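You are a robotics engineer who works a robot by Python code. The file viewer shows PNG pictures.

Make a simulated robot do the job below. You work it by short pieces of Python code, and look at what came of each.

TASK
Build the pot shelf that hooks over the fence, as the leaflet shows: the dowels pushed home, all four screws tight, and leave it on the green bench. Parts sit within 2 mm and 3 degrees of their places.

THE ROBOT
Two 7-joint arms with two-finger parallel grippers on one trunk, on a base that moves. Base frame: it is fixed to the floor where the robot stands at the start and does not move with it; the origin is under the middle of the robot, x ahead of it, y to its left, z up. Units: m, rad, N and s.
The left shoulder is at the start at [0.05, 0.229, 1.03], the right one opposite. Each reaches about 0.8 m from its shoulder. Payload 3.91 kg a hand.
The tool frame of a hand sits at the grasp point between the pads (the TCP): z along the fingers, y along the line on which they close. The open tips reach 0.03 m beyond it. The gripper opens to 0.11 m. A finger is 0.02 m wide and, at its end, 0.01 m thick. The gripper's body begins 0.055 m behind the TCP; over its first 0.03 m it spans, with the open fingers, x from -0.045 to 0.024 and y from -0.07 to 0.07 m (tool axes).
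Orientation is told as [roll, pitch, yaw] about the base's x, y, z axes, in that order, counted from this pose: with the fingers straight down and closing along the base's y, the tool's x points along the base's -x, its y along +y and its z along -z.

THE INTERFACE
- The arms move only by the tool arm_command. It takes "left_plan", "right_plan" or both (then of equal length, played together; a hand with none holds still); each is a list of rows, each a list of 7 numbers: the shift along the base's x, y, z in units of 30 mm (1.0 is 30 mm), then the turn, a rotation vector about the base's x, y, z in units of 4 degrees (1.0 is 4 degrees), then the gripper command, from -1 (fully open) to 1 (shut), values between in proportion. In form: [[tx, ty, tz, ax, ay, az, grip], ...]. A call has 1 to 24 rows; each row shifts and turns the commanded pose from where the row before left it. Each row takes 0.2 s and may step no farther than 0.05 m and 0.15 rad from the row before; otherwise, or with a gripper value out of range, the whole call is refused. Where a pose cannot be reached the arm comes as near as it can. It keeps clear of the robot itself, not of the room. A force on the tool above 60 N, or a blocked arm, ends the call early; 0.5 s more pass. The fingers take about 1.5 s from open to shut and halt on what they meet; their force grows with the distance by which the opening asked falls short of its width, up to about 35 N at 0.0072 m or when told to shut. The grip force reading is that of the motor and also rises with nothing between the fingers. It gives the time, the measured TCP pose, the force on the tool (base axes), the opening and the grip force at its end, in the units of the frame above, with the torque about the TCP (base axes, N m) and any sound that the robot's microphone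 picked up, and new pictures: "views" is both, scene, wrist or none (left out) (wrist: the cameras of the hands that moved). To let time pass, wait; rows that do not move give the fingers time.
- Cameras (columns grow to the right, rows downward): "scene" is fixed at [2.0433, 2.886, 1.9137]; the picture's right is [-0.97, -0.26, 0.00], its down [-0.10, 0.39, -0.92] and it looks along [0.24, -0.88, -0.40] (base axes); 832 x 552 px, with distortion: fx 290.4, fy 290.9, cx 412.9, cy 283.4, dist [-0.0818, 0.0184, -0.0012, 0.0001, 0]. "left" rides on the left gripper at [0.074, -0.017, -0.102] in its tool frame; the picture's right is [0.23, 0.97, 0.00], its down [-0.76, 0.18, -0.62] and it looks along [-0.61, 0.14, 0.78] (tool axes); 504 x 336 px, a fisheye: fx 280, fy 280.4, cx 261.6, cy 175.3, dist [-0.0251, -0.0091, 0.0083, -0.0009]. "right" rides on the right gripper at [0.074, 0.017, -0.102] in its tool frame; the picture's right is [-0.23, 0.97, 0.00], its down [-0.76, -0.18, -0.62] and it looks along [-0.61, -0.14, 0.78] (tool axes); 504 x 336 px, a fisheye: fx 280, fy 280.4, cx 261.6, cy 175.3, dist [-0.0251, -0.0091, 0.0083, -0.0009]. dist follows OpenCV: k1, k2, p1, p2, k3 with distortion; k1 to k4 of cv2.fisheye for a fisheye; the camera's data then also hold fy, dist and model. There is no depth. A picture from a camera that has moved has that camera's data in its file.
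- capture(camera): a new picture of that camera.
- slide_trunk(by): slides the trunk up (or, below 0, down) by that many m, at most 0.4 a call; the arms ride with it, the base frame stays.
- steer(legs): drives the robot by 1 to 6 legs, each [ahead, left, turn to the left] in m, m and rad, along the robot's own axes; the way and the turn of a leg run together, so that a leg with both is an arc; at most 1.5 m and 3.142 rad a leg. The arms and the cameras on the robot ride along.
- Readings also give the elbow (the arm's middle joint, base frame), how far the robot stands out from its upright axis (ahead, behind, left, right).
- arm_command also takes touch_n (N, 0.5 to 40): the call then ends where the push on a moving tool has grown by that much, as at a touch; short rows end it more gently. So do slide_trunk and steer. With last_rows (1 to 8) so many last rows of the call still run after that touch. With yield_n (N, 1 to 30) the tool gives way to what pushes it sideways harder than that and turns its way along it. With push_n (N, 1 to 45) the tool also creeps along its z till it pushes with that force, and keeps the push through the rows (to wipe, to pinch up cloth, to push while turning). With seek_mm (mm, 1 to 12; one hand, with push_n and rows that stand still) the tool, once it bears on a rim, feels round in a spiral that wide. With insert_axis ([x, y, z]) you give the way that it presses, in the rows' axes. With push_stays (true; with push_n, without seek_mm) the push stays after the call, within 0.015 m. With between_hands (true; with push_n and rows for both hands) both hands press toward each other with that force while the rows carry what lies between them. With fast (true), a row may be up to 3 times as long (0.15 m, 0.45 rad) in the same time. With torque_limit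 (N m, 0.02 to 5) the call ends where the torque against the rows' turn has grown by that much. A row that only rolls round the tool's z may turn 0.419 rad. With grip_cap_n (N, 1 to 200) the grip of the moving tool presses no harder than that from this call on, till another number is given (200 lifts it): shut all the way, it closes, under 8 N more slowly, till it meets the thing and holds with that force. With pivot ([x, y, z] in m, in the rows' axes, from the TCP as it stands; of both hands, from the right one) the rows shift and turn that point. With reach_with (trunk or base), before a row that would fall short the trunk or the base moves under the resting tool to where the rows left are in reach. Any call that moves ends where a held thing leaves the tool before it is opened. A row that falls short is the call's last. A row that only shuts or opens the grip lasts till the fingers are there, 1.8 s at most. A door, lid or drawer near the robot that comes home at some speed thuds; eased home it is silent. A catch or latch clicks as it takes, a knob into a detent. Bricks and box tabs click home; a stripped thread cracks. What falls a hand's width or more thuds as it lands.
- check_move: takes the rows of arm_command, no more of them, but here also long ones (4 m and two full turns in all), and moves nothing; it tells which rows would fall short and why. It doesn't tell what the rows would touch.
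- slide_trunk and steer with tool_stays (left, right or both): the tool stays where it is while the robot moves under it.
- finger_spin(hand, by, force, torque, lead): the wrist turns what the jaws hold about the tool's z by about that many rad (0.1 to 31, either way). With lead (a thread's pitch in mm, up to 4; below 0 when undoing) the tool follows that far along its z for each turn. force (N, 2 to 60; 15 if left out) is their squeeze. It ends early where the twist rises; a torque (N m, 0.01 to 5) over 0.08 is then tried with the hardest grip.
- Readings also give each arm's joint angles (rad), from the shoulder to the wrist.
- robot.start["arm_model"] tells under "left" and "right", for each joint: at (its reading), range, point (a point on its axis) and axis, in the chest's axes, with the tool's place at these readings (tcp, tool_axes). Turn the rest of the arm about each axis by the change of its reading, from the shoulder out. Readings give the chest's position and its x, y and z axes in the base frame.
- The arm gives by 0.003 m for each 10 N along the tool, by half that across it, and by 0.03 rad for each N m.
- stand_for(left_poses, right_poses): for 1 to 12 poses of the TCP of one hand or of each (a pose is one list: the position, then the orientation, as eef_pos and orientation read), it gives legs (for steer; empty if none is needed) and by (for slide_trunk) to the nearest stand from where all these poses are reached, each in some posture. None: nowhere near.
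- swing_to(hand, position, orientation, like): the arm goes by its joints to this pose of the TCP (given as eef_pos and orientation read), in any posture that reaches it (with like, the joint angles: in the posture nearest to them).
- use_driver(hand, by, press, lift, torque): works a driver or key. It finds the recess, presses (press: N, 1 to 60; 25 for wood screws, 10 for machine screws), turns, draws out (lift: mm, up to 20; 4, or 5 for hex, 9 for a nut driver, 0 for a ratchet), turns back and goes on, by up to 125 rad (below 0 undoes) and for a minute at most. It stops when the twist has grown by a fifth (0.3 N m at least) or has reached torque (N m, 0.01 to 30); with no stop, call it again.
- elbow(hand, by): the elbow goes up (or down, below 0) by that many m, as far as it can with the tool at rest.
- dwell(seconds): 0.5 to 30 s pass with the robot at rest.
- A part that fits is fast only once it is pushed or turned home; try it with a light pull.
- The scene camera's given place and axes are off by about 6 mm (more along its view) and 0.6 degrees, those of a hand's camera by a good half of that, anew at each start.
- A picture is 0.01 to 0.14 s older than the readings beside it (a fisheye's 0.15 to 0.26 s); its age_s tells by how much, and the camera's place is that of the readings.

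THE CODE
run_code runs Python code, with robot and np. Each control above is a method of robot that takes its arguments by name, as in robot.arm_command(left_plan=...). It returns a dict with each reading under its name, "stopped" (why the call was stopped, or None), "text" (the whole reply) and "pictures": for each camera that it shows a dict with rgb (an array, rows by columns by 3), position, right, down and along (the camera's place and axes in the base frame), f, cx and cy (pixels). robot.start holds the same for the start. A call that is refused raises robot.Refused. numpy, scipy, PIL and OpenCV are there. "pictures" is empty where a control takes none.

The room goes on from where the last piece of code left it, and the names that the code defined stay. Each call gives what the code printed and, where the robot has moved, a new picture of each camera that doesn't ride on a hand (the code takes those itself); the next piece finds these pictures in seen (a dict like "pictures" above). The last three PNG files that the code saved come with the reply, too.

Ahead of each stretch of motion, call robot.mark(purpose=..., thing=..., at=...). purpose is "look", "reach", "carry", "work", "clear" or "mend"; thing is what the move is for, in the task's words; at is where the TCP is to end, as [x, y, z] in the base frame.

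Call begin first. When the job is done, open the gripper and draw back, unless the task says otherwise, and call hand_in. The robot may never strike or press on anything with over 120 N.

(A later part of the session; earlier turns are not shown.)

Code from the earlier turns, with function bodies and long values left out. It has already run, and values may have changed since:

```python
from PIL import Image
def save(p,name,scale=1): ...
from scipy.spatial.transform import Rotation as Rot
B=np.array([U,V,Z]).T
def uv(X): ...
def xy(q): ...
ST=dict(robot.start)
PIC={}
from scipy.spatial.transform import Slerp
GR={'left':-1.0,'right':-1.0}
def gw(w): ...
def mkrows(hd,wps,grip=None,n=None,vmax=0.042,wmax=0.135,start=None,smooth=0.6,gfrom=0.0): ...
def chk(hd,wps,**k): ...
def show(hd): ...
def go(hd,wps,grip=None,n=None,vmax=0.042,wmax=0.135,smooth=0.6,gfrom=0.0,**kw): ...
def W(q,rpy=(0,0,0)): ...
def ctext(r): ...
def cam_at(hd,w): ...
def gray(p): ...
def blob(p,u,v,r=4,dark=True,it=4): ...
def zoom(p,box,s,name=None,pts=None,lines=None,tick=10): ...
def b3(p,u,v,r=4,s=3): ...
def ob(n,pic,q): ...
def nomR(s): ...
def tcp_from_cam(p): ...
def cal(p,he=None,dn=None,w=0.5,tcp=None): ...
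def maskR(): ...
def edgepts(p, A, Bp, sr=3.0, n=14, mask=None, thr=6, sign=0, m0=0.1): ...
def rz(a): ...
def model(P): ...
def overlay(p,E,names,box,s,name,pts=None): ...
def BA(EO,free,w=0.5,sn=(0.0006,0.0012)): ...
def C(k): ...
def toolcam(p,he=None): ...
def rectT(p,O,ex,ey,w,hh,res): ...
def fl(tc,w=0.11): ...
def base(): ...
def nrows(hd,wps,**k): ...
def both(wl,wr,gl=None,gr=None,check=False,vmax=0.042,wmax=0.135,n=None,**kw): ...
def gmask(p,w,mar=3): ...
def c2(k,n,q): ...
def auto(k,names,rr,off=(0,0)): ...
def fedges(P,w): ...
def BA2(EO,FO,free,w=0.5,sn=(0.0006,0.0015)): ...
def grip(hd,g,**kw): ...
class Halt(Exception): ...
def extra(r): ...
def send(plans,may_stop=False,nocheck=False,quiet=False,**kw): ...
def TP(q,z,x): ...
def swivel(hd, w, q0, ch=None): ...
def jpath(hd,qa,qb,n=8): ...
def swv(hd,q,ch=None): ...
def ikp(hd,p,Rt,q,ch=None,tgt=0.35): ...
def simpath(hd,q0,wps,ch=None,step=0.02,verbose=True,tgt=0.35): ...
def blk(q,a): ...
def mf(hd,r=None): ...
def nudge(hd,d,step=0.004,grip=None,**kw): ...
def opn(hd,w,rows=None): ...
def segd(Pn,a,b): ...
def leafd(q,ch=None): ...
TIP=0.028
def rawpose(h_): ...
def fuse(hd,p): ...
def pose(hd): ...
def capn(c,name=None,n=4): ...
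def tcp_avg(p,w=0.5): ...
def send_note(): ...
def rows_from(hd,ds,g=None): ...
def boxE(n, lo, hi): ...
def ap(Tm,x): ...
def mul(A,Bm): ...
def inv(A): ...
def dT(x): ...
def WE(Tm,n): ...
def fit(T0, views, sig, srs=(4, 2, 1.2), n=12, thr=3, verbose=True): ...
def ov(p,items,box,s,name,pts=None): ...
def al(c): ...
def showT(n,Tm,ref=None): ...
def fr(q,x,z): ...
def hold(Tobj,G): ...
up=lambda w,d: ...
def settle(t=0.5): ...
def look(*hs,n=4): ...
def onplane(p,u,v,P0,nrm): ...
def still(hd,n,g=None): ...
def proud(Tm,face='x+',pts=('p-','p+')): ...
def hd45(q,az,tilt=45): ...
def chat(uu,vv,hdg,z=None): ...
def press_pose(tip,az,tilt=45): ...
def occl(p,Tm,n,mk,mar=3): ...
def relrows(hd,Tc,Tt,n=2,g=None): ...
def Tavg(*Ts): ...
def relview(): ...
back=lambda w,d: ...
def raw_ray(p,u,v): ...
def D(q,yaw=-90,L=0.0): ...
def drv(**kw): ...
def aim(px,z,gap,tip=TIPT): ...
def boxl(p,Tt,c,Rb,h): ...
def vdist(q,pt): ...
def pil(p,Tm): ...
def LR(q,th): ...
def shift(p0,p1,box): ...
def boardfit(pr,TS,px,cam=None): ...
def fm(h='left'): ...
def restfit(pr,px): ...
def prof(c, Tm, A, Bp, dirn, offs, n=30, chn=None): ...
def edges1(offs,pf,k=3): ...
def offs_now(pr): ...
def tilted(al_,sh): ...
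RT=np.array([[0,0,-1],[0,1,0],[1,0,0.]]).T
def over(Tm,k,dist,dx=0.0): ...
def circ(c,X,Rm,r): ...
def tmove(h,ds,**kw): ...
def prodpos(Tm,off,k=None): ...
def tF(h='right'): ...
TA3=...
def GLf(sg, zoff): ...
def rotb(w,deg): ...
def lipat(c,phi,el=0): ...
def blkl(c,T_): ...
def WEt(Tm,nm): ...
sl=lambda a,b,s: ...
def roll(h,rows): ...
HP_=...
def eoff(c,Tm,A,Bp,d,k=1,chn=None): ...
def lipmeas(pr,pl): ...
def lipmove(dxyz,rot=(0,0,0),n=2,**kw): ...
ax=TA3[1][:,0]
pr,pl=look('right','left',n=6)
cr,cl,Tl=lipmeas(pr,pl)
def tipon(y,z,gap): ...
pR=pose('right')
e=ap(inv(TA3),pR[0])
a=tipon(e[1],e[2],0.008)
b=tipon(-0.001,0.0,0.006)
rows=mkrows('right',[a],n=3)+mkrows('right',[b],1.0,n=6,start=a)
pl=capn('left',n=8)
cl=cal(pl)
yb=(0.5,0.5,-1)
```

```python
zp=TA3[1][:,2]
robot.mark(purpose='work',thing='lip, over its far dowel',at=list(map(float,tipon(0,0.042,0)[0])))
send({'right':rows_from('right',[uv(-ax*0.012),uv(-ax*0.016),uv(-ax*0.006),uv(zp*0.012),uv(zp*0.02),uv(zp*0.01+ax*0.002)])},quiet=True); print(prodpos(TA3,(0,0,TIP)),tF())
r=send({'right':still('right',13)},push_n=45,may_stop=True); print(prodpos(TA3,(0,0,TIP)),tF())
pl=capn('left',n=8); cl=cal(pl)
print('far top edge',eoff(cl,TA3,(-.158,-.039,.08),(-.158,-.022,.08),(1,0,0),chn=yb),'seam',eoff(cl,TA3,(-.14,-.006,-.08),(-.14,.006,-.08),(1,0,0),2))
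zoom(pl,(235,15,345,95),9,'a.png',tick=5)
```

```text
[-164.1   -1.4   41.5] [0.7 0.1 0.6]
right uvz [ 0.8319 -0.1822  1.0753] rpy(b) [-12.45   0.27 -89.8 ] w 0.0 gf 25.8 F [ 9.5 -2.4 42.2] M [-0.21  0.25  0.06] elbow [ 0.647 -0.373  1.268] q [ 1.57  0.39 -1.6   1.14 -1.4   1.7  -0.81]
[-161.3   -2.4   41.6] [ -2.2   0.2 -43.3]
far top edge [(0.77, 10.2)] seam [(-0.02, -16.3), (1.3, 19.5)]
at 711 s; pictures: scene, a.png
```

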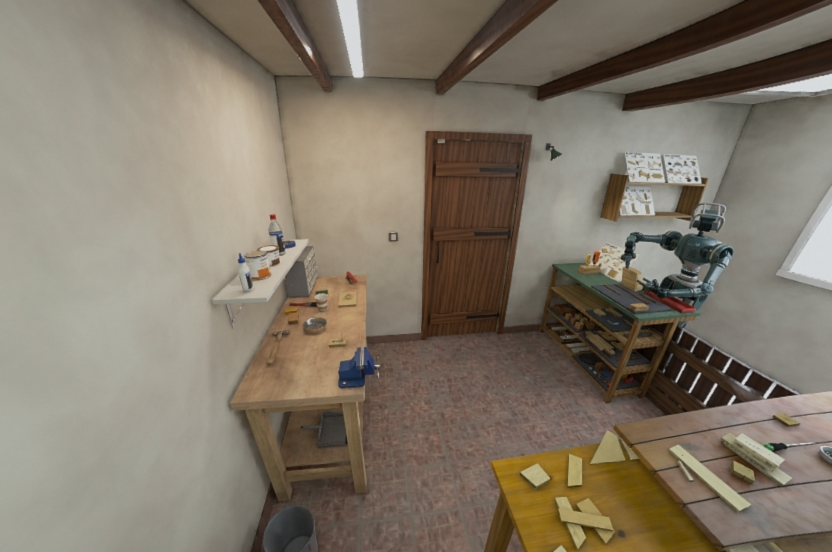

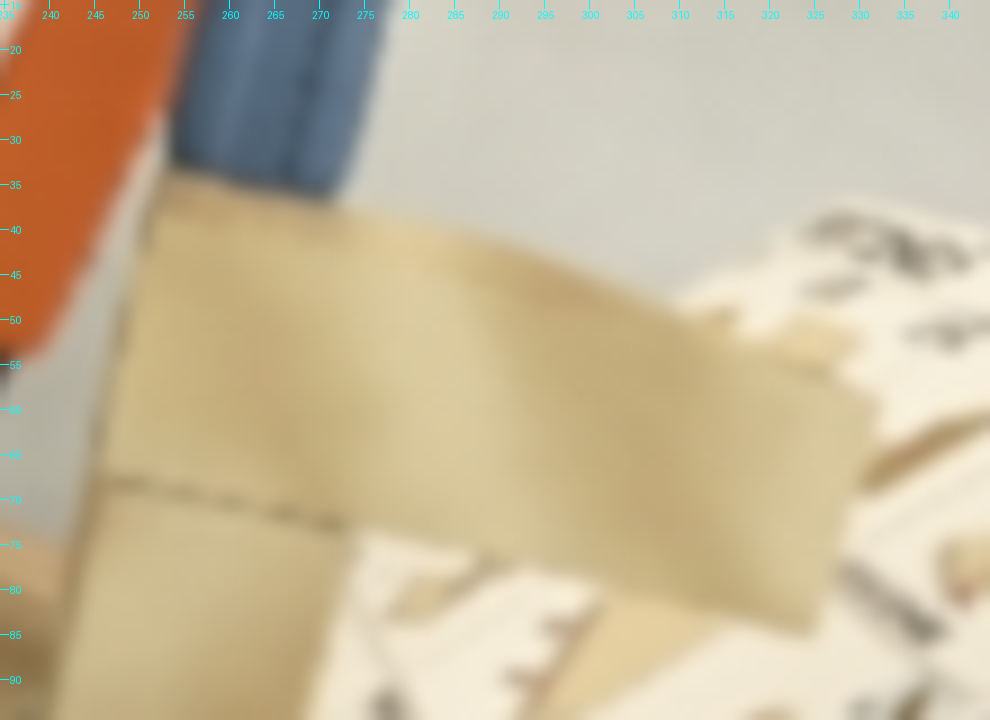

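```python
a20=np.radians(20); zt=np.array([np.sin(a20),0,np.cos(a20)]); xt=np.array([-np.cos(a20),0,np.sin(a20)])
GLs=(np.array([-0.072,0,-0.045]),np.array([xt,np.cross(zt,xt),zt]).T)
gl=mul(TA3,GLs); print(uv(gl[0]))
send({'right':rows_from('right',[uv(-ax*0.012),uv(-ax*0.016),uv(-ax*0.008)])},quiet=True); print(prodpos(TA3,(0,0,TIP)),tF())
gr=mul(TA3,(np.array([-0.1725,-0.016,0.0]),RT))
rr=mkrows('right',[back(gr,0.023)],gw(0.066),n=7); GR['right']=gw(0.066); rr+=mkrows('right',[gr],n=3,start=back(gr,0.023)); GR['right']=1.0
ll=mkrows('left',[back(gl,0.055),gl],n=10)
print(robot.check_move(left_plan=ll,right_plan=rr)['text'][:200])
robot.mark(purpose='reach',thing='shelf (left hand) and lip (right hand), for a light pull',at=list(map(float,gr[0])))
send({'left':ll[:7],'right':rr[:7]},quiet=True); print(ST['right_width'])
assert ST['right_width']>0.06
send({'left':ll[7:],'right':rr[7:]})
pl,pr=look('left','right',n=6); cl=cal(pl); cr=cal(pr)
ov(cl,[(TA3,al('SL'))],(0,0,504,336),2,'l.png'); ov(cr,[(TA3,al('L'))],(0,0,504,336),2,'r.png')
```

```text
[ 0.8074 -0.0958  0.9603]
[-171.4   -2.1   41.5] [-0.8  0.1 -0.8]
every row is in reach
0.066
left uvz [ 0.8065 -0.097   0.9598] rpy(b) [ 34.41  66.59 122.17] w 0.0506 gf 0.1 F [ 0.3  0.4 -0.5] M [-0.01  0.   -0.01] elbow [0.576 0.252 1.07 ] q [ 0.83  0.27 -1.04  1.09 -1.08  1.   -1.24]
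right uvz [ 0.8153 -0.1404  1.0634] rpy(b) [-13.46  -0.39 -89.74] w 0.066 gf 0.0 F [ 0.8  0.1 -0.4] M [0.02 0.03 0.03] elbow [ 0.652 -0.354  1.26 ] q [ 1.55  0.33 -1.6   1.19 -1.4   1.69 -0.7 ]
at 715 s; pictures: scene, l.png, r.png
```

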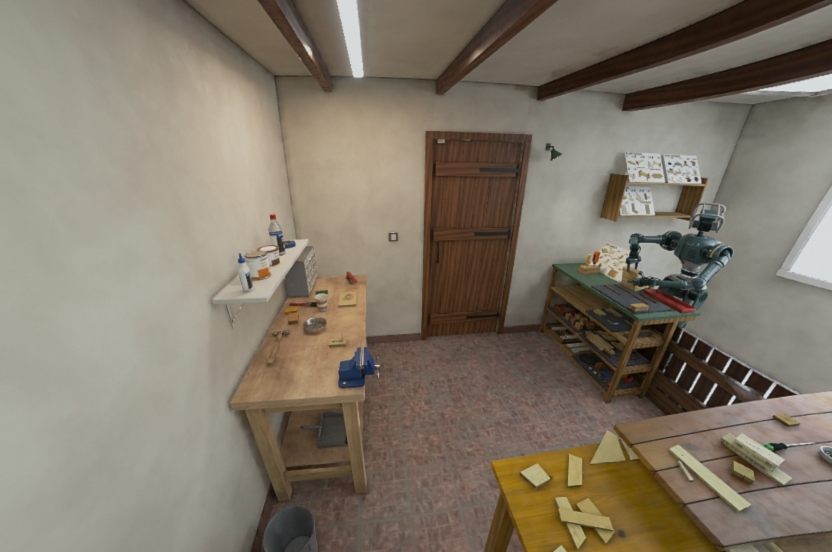

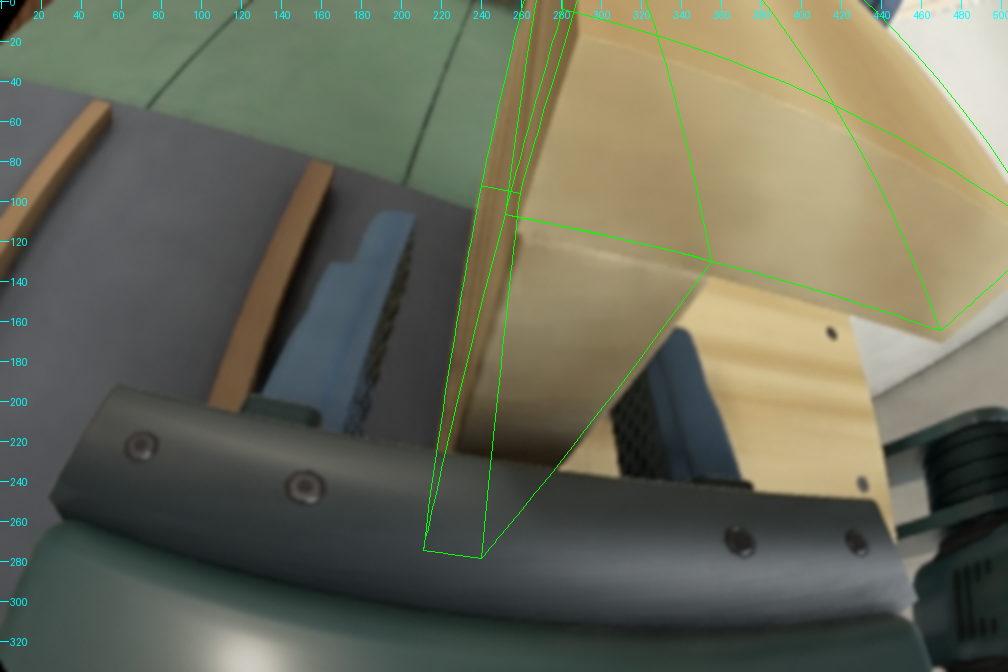

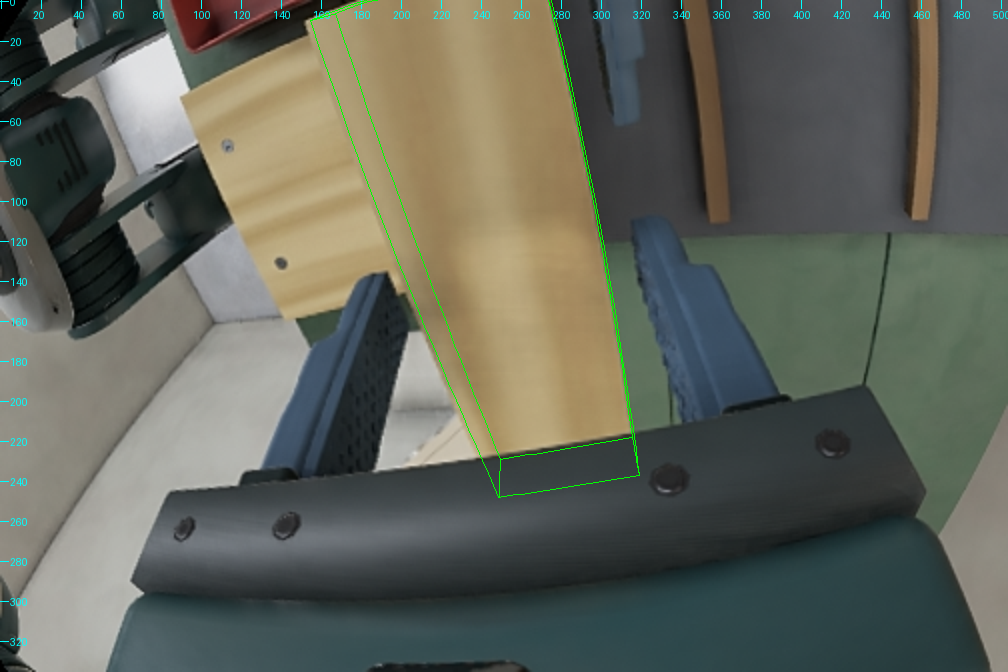

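```python
send({'left':[[0,0,0,0,0,0,1.0]],'right':[[0,0,0,0,0,0,1.0]]})
p0,=look('left',n=6); GSL=mul(inv(pose('left')),TA3); e0=mul(inv(pose('left')),pose('right'))
robot.mark(purpose='work',thing='light pull on the lip',at=list(map(float,pose('right')[0]-ax*0.003)))
send({'right':rows_from('right',[uv(-ax*0.003),uv(-ax*0.003),(0,0,0),(0,0,0)])},quiet=True); print(tF(),tF('left'))
p1=capn('left',n=6); print('hands apart mm',((mul(inv(pose('left')),pose('right'))[0]-e0[0])*1e3).round(1))
print('lip shift px',shift(p0,p1,(300,20,490,130)),'shelf shift px',shift(p0,p1,(235,150,300,222)))
a=zoom(p0,(240,80,380,170),6,tick=10); b=zoom(p1,(240,80,380,170),6,tick=10)
Wd=Image.new('RGB',(840,1080)); Wd.paste(a,(0,0)); Wd.paste(b,(0,540)); Wd.save('a.png')
```

```text
left uvz [ 0.8069 -0.0958  0.96  ] rpy(b) [ 34.69  66.33 122.64] w 0.0179 gf 34.7 F [ 1.2 -0.6  0.4] M [-0.11 -0.1   0.07] elbow [0.575 0.249 1.068] q [ 0.83  0.27 -1.04  1.09 -1.08  1.   -1.24]
right uvz [ 0.8151 -0.1405  1.0636] rpy(b) [-13.47  -0.41 -89.76] w 0.0493 gf 34.8 F [-1.8  0.9  0.7] M [-0.05  0.03 -0.03] elbow [ 0.652 -0.354  1.26 ] q [ 1.55  0.33 -1.6   1.19 -1.4   1.69 -0.7 ]
[ 0.3 -0.6 10. ] [ 3.1 -2.  -1.4]
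hands apart mm [-0.5  0.1  1.4]
lip shift px (array([0.36, 0.18], dtype=float32), 0.979) shelf shift px (array([-0.02, -0.02], dtype=float32), 1.0)
at 717 s; pictures: scene, a.png
```

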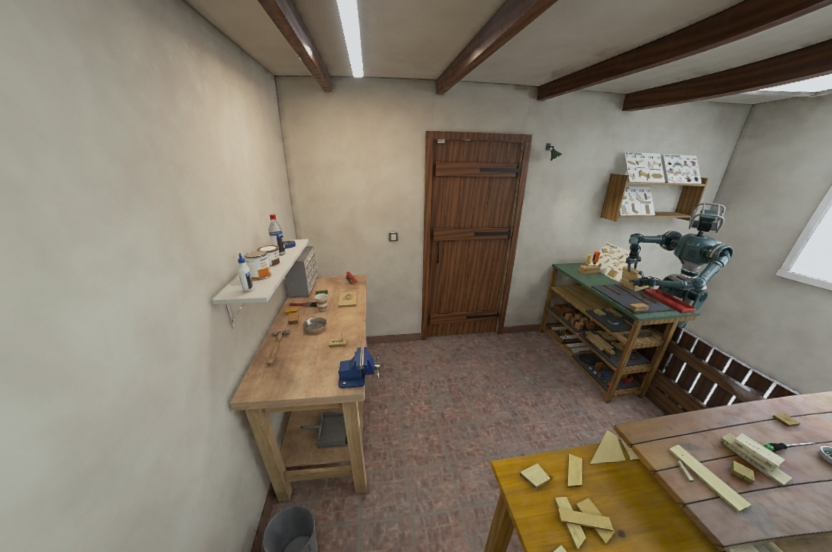

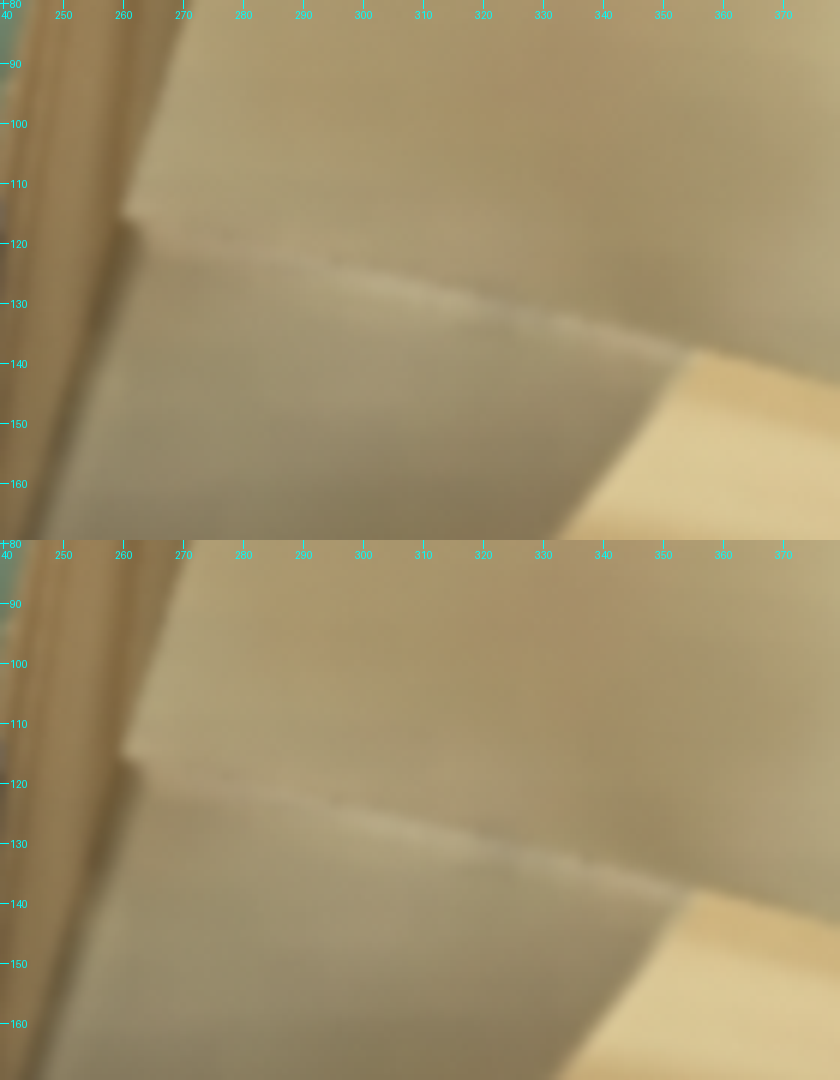

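```python
send({'right':rows_from('right',[uv(ax*0.003),uv(ax*0.003)])},quiet=True)
robot.mark(purpose='clear',thing='lip',at=list(map(float,back(pose('right'),0.04)[0])))
opn('right',0.068)
RU=B@np.array([[-1,0,0],[0,0,-1],[0,-1,0.]]).T
pL=pose('left'); Tnow=mul(pL,GSL); sl2=Slerp([0,1],Rot.from_matrix([Tnow[1],RU]))
def Lat(q,s):
    Rp=sl2(s).as_matrix(); return (xy(q),Rp@GSL[1].T)
wl=[Lat((0.805,-0.096,0.978),0.04),Lat((0.797,-0.096,0.998),0.25),Lat((0.785,-0.096,1.005),0.6),Lat((0.772,-0.096,0.995),1.0)]
TU=mul(wl[-1],GSL); showT('TU',TU)
GRt=(np.array([0.029,-0.191+0.018,0.0]),np.array([[0,0,-1],[-1,0,0],[0,1,0.]]).T); print(np.linalg.det(GRt[1]))
gt=mul(TU,GRt); pR=pose('right')
wr=[back(pR,0.035),(xy((0.77,-0.14,1.19)),sl(pR[1],gt[1],0.6)),up(gt,0.075)]
rr=mkrows('right',wr,gw(0.085),n=10); GR['right']=gw(0.085); rr+=still('right',8); GR['right']=gw(0.068)
ll=still('left',2)+mkrows('left',wl,n=16)
print(max(np.linalg.norm(r_[3:6])*np.radians(4) for r_ in ll+rr),max(np.linalg.norm(r_[:3])*0.03 for r_ in ll+rr))
AP=np.array([[x,y,z] for x,y in [(-.158,-.041),(-.158,.009),(-.14,-.041),(.018,.009),(0,-.191),(.058,-.191),(.029,-.191),(.058,-.111),(0,-.1),(-.07,.009)] for z in(-.08,-.04,0,.04,.08)])
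for a,b in zip(roll('left',ll),roll('right',rr)):
    A=np.array([ap(mul(a,GSL),q) for q in AP]); Hh=np.array([ap(b,q) for q in HP_]); Lh=np.array([ap(a,q) for q in HP_])
    print(round(A[:,2].min(),3),round(min(uv(x)[0] for x in A),2),round(float(np.linalg.norm(A[:,None]-Hh[None],axis=2).min()),3),round(Lh[:,2].min(),3),end=' | ')
print(robot.check_move(left_plan=ll,right_plan=rr)['text'][:400])
simpath('left',ST['left_joint angles'],wl,tgt=swv('left',np.array(ST['left_joint angles'])));
```

```text
TU at [ 0.7003 -0.141   0.9946] axes [[-1.0, -0.0, 0.0], [-0.0, 0.0, -1.0], [0.0, -1.0, 0.0]]
1.0
0.08985620006648369 0.02823536761003706
0.859 0.59 0.01 0.921 | 0.859 0.59 0.028 0.921 | 0.873 0.59 0.044 0.927 | 0.894 0.58 0.049 0.935 | 0.905 0.57 0.06 0.938 | 0.913 0.57 0.074 0.939 | 0.92 0.56 0.094 0.938 | 0.926 0.56 0.122 0.936 | 0.933 0.57 0.123 0.935 | 0.94 0.57 0.109 0.933 | 0.946 0.57 0.092 0.932 | 0.953 0.58 0.078 0.931 | 0.958 0.59 0.066 0.929 | 0.964 0.6 0.057 0.927 | 0.97 0.61 0.052 0.926 | 0.976 0.62 0.044 0.925 | 0.982 0.63 0.034 0.925 | 0.986 0.64 0.031 0.925 | every row is in reach
   [ 0.81 -0.1   0.98] q [ 0.84  0.29 -1.03  1.14 -1.09  1.01 -1.14] err 0.0001 elbow [0.58 0.26 1.07]
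   [ 0.8 -0.1  1. ] q [ 0.87  0.28 -1.02  1.12 -1.03  1.11 -0.88] err 0.0 elbow [0.58 0.25 1.08]
   [ 0.79 -0.1   1.  ] q [ 0.88  0.24 -1.03  1.01 -0.88  1.24 -0.56] err 0.0 elbow [0.59 0.24 1.08]
   [ 0.77 -0.1   1.  ] q [ 0.85  0.2  -1.05  0.88 -0.7   1.35 -0.22] err 0.0 elbow [0.58 0.23 1.07]
at 719 s; pictures: scene
```

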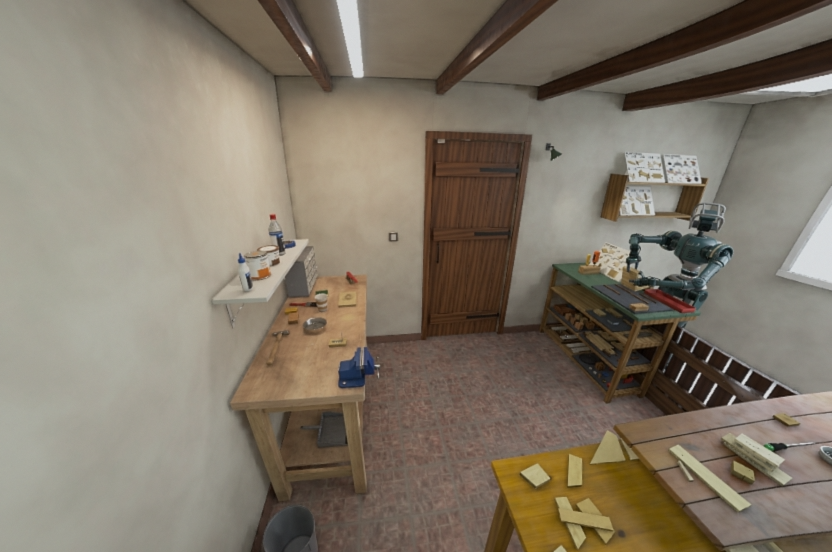

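```python
robot.mark(purpose='carry',thing='finished pot shelf, turned upright',at=list(map(float,wl[-1][0])))
send({'left':ll,'right':rr})
pr,pl=look('right','left',n=8); cr=cal(pr); cl=cal(pl); TU=mul(pose('left'),GSL); showT('TU',TU)
ov(cr,[(TU,al('SBHPL'))],(0,0,504,336),2,'r.png'); ov(cl,[(TU,al('SL'))],(0,0,504,336),2,'l.png')
print(shift(p1,pl,(300,20,490,130)))
```

```text
left uvz [ 0.7709 -0.0957  0.9931] rpy(b) [ 90.37  -0.02 160.23] w 0.0179 gf 35.6 F [-0.1 -0.1 -8.2] M [ 0.38 -0.44 -0.02] elbow [0.582 0.23  1.074] q [ 0.86  0.2  -1.08  0.87 -0.66  1.35 -0.24]
right uvz [ 0.673  -0.1429  1.2416] rpy(b) [  0.06   0.15 -89.75] w 0.0853 gf 0.0 F [-0.3 -0.1  0. ] M [-0.04 -0.01  0.01] elbow [ 0.604 -0.424  1.366] q [ 1.94  0.58 -1.45  1.91 -1.17  1.76 -0.19]
TU at [ 0.6994 -0.1408  0.993 ] axes [[-1.0, -0.0024, 0.0007], [-0.0007, -0.0054, -1.0], [0.0024, -1.0, 0.0054]]
(array([14.91, 43.68], dtype=float32), 0.647)
at 724 s; pictures: scene, r.png, l.png
```

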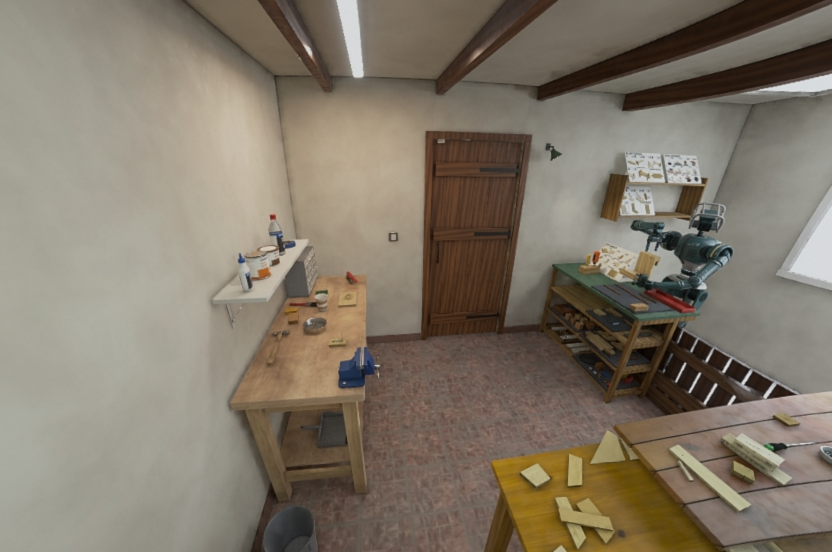

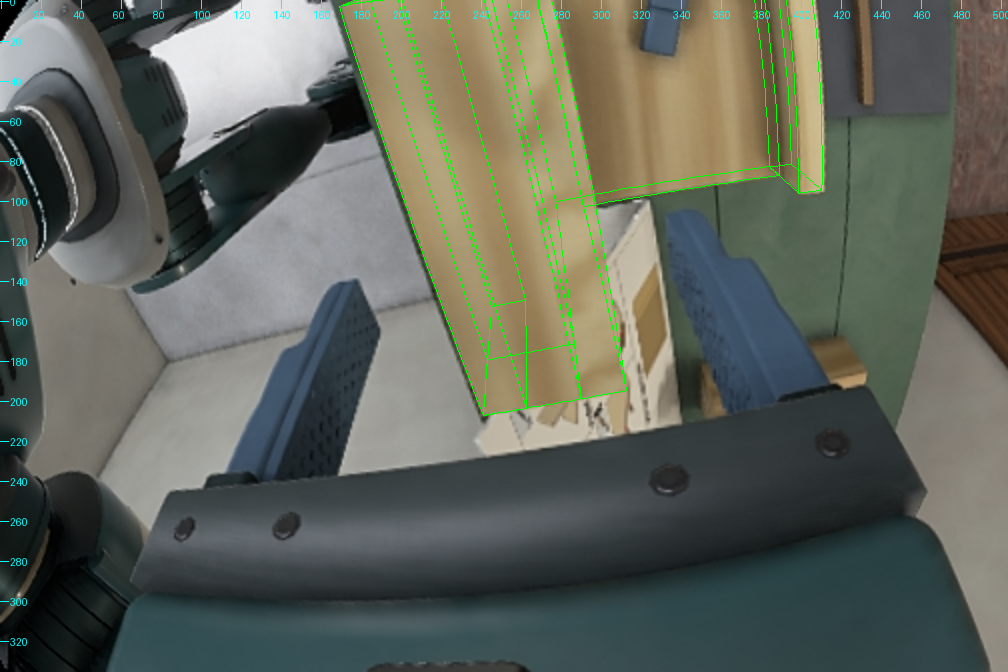

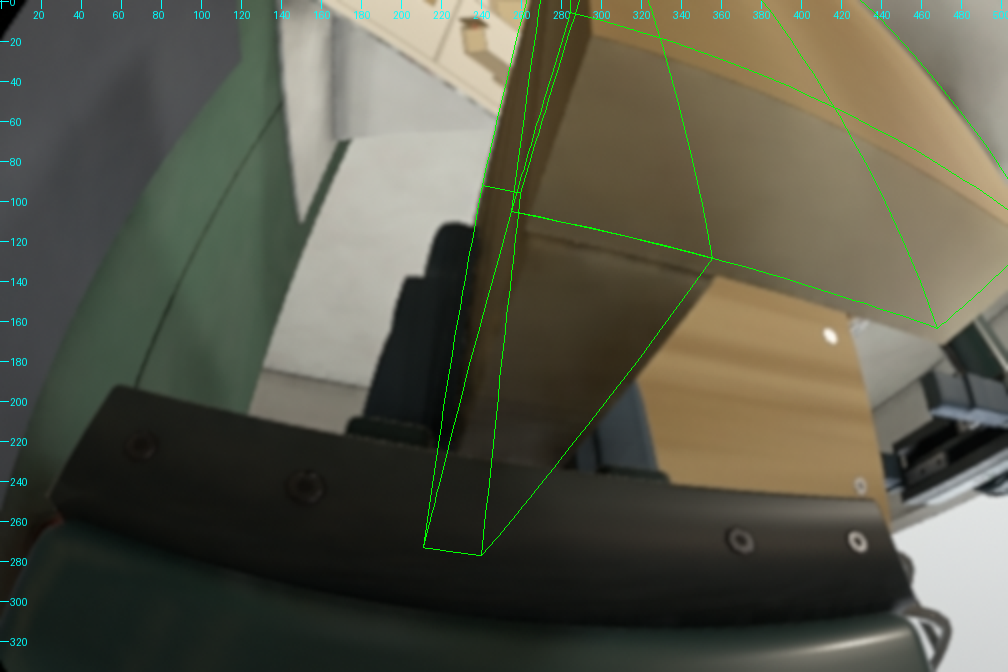

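```python
TU2=fit(TU,[(cr,['Hx+y-','Bx-y-','Hy-z+','By-z+','Sy-z+','Lx-y-','Ly-z+'],{},None)],[.002,.002,.002,.008,.008,.008]); showT('TU2',TU2,TU)
zoom(pr,(360,0,425,105),9,'a.png',tick=5); PUP=pr
gt=mul(TU2,GRt)
robot.mark(purpose='reach',thing='pot shelf, by the top of its back board',at=list(map(float,gt[0])))
go('right',[up(gt,0.03),gt],vmax=0.025)
grip('right',1.0); show('left')
pr,=look('right',n=4); save(pr,'r.png',2)
```

```text
fit d mm [ 0.08 -3.95 -2.18] deg [0.43 0.39 0.03] sd [0.34 0.54 0.42] [0.24 0.14 0.12] {(0, 'Hx+y-'): (-0.26, 0.48, 9), (0, 'Bx-y-'): (0.27, 0.32, 9), (0, 'Hy-z+'): (-0.0, 0.19, 10), (0, 'By-z+'): (-0.13, 0.12, 10), (0, 'Sy-z+'): (-0.19, 0.07, 10), (0, 'Lx-y-'): (-0.04, 0.06, 9), (0, 'Ly-z+'): (0.27, 0.05, 12)}
TU2 mm [ 0.08 -3.95 -2.18] deg [0.43 0.39 0.03]
right uvz [ 0.6682 -0.1362  1.1689] rpy(b) [ -0.1   -0.82 -90.32] w 0.0853 gf 0.0 F [-0.6  0.2 -0.3] M [0.01 0.01 0.  ] elbow [ 0.61  -0.424  1.332] q [ 1.82  0.58 -1.54  2.01 -1.31  1.65 -0.12]
  err mm [-2.1  0.1 -1. ] deg [-0.08  0.1  -0.07]
right uvz [ 0.6698 -0.1359  1.1695] rpy(b) [  0.52  -0.85 -90.32] w 0.0579 gf 35.7 F [ 1.3 -0.   1.3] M [-0.03 -0.17  0.01] elbow [ 0.609 -0.429  1.34 ] q [ 1.84  0.58 -1.55  2.01 -1.31  1.64 -0.12]
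left uvz [ 0.7709 -0.0951  0.994 ] rpy(b) [ 90.31   0.24 160.03] w 0.0179 gf 34.9 F [-1.6 -0.5 -8.6] M [ 0.35 -0.7  -0.1 ] elbow [0.582 0.23  1.074] q [ 0.86  0.2  -1.08  0.88 -0.66  1.35 -0.24]
at 732 s; pictures: scene, a.png, r.png
```

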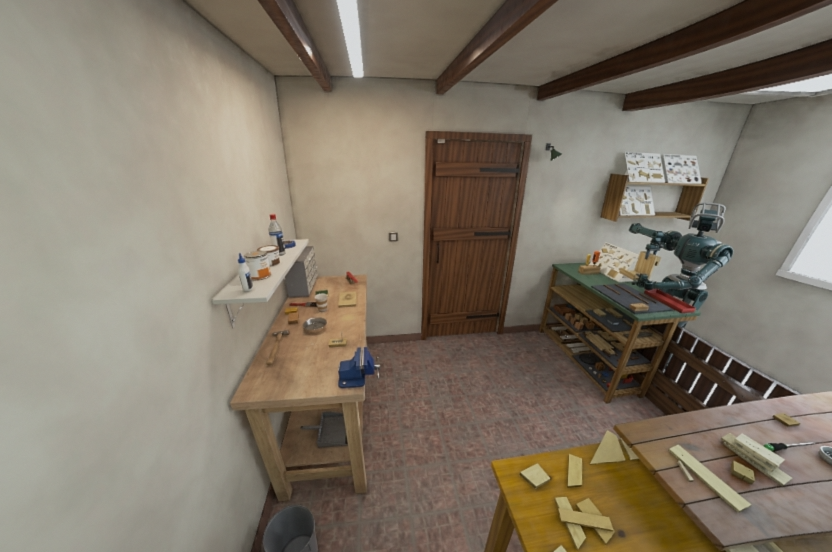

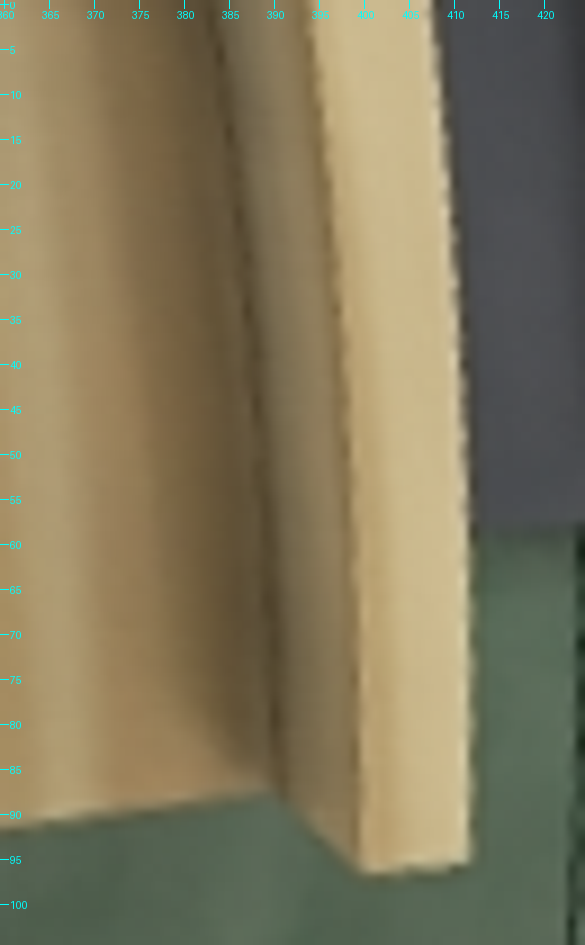

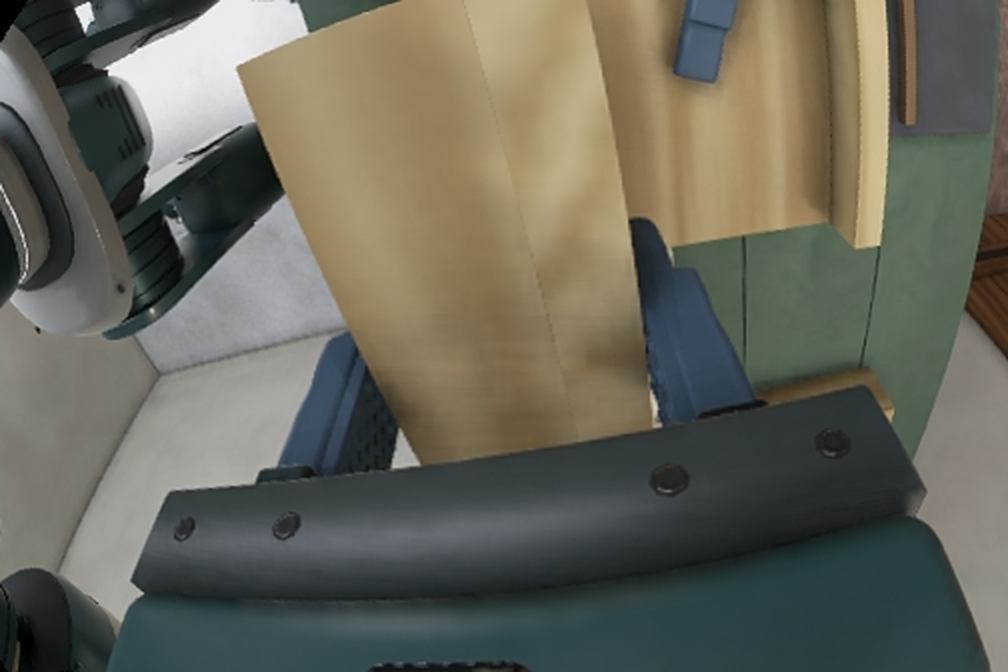

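```python
GRU=mul(inv(pose('right')),mul(TU2,(np.zeros(3),np.eye(3)))); GRU=(GRU[0]+np.array([0,0,0]),GRU[1]); print(GRU[0])
robot.mark(purpose='clear',thing='pot shelf (left hand lets go)',at=list(map(float,back(pose('left'),0.12)[0])))
opn('left',0.05)
pL=pose('left'); e1=back(pL,0.085)
send({'left':mkrows('left',[e1],n=4)}); show('right')
pr,=look('right',n=6); cr=cal(pr); T0_=mul(pose('right'),GRU)
TU3=fit(T0_,[(cr,['Hx+y-','Bx-y-','Hy-z-','Sy-z+','Lx-y-','Ly-z+','Lx+y-'],{},None)],[.002,.002,.002,.01,.008,.01]); GRU=mul(inv(pose('right')),TU3); showT('TU3',TU3)
ov(cr,[(TU3,al('SBHL'))],(0,0,504,336),2,'r.png')
TF=(xy((0.83,-0.345,0.8612+0.009)),RU); gf=hold(TF,GRU)
wr=[(xy((0.75,-0.16,1.17)),gf[1]),(xy((0.795,-0.26,1.14)),gf[1]),up(gf,0.045),up(gf,0.010)]
o=simpath('right',ST['right_joint angles'],wr+[gf],tgt=swv('right',np.array(ST['right_joint angles']))); print([leafd(x[0]) for x in o]); print(ctext(chk('right',wr)))
```

```text
[0.0001 0.028  0.1729]
left uvz [ 0.8005 -0.0165  0.994 ] rpy(b) [ 90.36  -0.17 160.11] w 0.0497 gf 0.1 F [0.4 0.8 1. ] M [-0.01 -0.03 -0.02] elbow [0.592 0.249 1.089] q [ 0.92  0.26 -1.05  0.7  -0.63  1.56 -0.29]
right uvz [ 0.6687 -0.1362  1.1669] rpy(b) [ -0.4   -0.82 -90.31] w 0.0579 gf 34.9 F [-0.5 -0.3 -7.6] M [0.03 0.32 0.02] elbow [ 0.609 -0.429  1.338] q [ 1.83  0.58 -1.56  2.   -1.3   1.64 -0.13]
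fit d mm [-1.07  3.55  0.87] deg [-0.22  0.14  0.63] sd [0.21 0.27 0.45] [0.29 0.13 0.07] {(0, 'Hx+y-'): (0.07, 0.19, 8), (0, 'Bx-y-'): (-0.05, 0.45, 8), (0, 'Sy-z+'): (-0.16, 0.21, 10), (0, 'Lx-y-'): (-0.01, 0.1, 10), (0, 'Ly-z+'): (0.14, 0.04, 12), (0, 'Lx+y-'): (0.03, 0.12, 10)}
TU3 at [ 0.6965 -0.1396  0.9902] axes [[-1.0, 0.0068, 0.0051], [-0.0052, -0.0085, -1.0], [-0.0068, -0.9999, 0.0086]]
   [ 0.75 -0.16  1.17] q [ 1.83  0.57 -1.61  1.73 -1.34  1.64 -0.41] err 0.0 elbow [ 0.61 -0.43  1.34]
   [ 0.8  -0.26  1.14] q [ 1.8   0.76 -1.7   1.62 -1.4   1.6  -0.71] err 0.0 elbow [ 0.59 -0.47  1.32]
   [ 0.8  -0.34  1.09] q [ 1.72  0.92 -1.74  1.59 -1.48  1.53 -0.91] err 0.0 elbow [ 0.55 -0.51  1.29]
   [ 0.8  -0.34  1.06] q [ 1.63  0.92 -1.72  1.59 -1.54  1.48 -0.91] err 0.0001 elbow [ 0.55 -0.51  1.28]
   [ 0.8  -0.34  1.05] q [ 1.6   0.92 -1.71  1.59 -1.56  1.46 -0.91] err 0.0001 elbow [ 0.55 -0.51  1.27]
[[0.202, 0.208, 0.19], [0.194, 0.193, 0.167], [0.179, 0.164, 0.148], [0.162, 0.141, 0.131], [0.157, 0.134, 0.127]]
every row is in reach
at 739 s; pictures: scene, r.png
```

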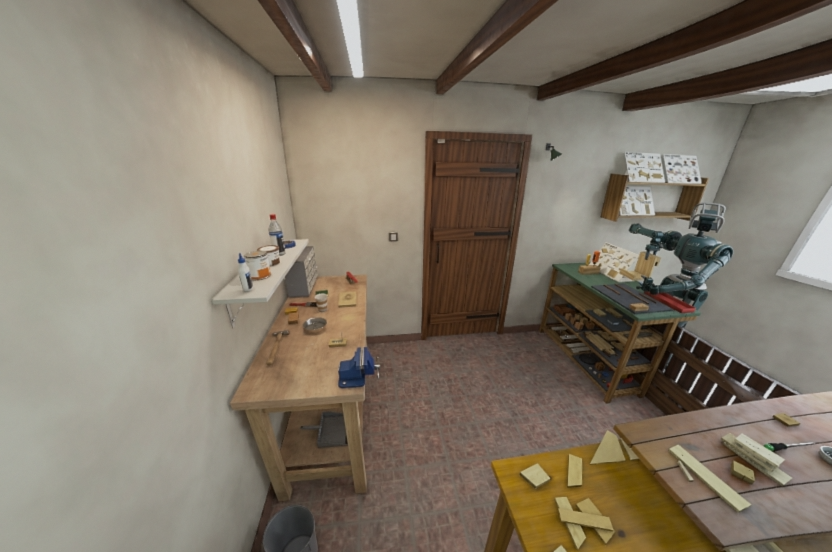

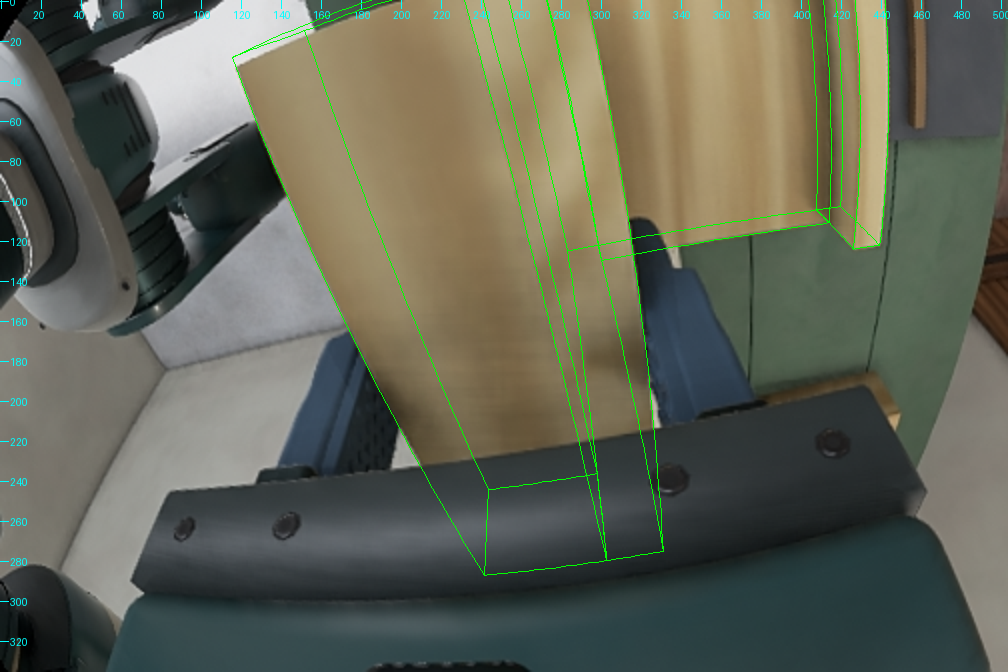

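```python
import inspect
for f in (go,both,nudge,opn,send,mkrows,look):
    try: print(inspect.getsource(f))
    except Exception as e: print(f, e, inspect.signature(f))
show('left'); show('right')
print(wr)
print(TF)
print(gf)
p=robot.capture(camera='scene')
print(type(p), p.keys())
```

```text
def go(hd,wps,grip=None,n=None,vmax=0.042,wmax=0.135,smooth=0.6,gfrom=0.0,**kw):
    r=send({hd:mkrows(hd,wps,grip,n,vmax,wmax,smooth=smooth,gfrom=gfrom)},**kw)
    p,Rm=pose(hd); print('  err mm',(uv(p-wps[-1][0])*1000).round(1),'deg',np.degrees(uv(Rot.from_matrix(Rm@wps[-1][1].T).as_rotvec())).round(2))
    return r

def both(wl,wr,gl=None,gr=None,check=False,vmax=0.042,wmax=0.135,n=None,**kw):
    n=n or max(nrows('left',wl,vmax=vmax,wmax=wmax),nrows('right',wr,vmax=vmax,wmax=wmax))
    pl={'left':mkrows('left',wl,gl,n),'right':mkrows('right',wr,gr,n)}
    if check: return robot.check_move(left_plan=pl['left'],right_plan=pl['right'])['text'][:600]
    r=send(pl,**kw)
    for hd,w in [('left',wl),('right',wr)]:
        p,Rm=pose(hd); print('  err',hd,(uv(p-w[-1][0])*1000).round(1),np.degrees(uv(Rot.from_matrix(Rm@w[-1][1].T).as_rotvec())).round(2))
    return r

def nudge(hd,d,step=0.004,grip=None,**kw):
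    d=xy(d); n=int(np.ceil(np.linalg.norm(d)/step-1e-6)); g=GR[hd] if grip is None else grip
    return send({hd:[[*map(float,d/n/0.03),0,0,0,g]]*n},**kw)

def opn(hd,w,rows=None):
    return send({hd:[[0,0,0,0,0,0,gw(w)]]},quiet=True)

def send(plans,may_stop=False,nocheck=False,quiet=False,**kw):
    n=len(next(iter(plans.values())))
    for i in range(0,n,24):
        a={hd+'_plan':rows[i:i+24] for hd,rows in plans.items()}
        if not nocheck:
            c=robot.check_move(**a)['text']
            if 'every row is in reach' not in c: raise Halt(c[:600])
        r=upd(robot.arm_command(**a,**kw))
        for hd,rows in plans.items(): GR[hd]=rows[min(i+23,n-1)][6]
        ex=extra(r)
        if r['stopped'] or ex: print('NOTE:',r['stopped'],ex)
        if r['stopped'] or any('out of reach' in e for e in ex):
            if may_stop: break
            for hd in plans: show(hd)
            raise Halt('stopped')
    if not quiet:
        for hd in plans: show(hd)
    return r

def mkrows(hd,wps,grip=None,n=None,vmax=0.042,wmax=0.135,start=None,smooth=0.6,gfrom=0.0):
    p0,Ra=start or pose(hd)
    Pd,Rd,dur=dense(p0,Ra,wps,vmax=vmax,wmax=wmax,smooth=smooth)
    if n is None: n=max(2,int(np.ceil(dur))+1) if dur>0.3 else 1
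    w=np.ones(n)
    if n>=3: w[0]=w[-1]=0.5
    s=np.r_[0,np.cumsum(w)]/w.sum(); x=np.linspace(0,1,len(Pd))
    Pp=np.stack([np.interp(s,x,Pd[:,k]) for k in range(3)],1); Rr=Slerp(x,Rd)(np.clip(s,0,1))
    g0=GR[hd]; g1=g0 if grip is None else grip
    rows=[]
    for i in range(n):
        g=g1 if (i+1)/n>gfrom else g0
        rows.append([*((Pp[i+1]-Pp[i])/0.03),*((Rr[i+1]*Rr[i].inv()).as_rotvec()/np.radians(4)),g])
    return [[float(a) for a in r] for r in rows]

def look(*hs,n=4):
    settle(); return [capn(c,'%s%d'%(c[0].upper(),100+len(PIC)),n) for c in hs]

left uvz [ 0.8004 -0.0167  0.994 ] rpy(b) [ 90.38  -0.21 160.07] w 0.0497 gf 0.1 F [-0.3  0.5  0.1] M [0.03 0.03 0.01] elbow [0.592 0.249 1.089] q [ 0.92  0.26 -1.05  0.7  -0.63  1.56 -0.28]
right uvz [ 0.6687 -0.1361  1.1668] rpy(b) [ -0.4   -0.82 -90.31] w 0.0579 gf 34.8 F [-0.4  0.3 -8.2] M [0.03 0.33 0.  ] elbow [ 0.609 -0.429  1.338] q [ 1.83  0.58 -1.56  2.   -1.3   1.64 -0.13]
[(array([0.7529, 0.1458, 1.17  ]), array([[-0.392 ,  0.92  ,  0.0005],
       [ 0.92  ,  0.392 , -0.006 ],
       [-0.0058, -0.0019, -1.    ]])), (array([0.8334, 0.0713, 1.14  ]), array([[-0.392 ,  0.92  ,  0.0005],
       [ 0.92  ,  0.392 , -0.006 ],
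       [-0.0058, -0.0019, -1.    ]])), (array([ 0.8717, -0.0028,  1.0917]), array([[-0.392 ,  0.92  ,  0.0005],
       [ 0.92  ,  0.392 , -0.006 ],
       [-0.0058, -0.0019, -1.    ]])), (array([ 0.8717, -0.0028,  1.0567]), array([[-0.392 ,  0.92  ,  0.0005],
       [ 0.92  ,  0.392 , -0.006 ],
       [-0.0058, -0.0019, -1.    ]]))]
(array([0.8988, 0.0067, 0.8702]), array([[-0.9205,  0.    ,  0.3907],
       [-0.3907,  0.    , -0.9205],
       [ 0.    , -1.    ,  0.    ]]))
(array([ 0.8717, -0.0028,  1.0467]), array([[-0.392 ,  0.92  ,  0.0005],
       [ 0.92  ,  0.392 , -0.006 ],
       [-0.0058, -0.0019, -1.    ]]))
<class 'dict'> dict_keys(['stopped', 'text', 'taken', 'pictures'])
at 741 s; pictures: none, as the robot has not moved
```

```python
ps=look('scene','right','left')
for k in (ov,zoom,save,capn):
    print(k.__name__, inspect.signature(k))
print(type(ps[0]))
from PIL import Image
def sv(p,name,s=2,box=None):
    im=Image.fromarray(np.clip(np.asarray(p['rgb']),0,255).astype(np.uint8))
    if box: im=im.crop(box)
    im=im.resize((im.width*s,im.height*s),Image.LANCZOS); im.save(name)
sv(ps[0],'fin_scene.png',2)
sv(ps[1],'fin_r.png',2)
sv(ps[2],'fin_l.png',2)
```

```text
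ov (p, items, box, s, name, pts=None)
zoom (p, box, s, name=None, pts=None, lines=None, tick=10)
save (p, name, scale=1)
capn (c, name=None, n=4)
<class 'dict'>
at 746 s; pictures: scene, fin_scene.png, fin_r.png, fin_l.png
```

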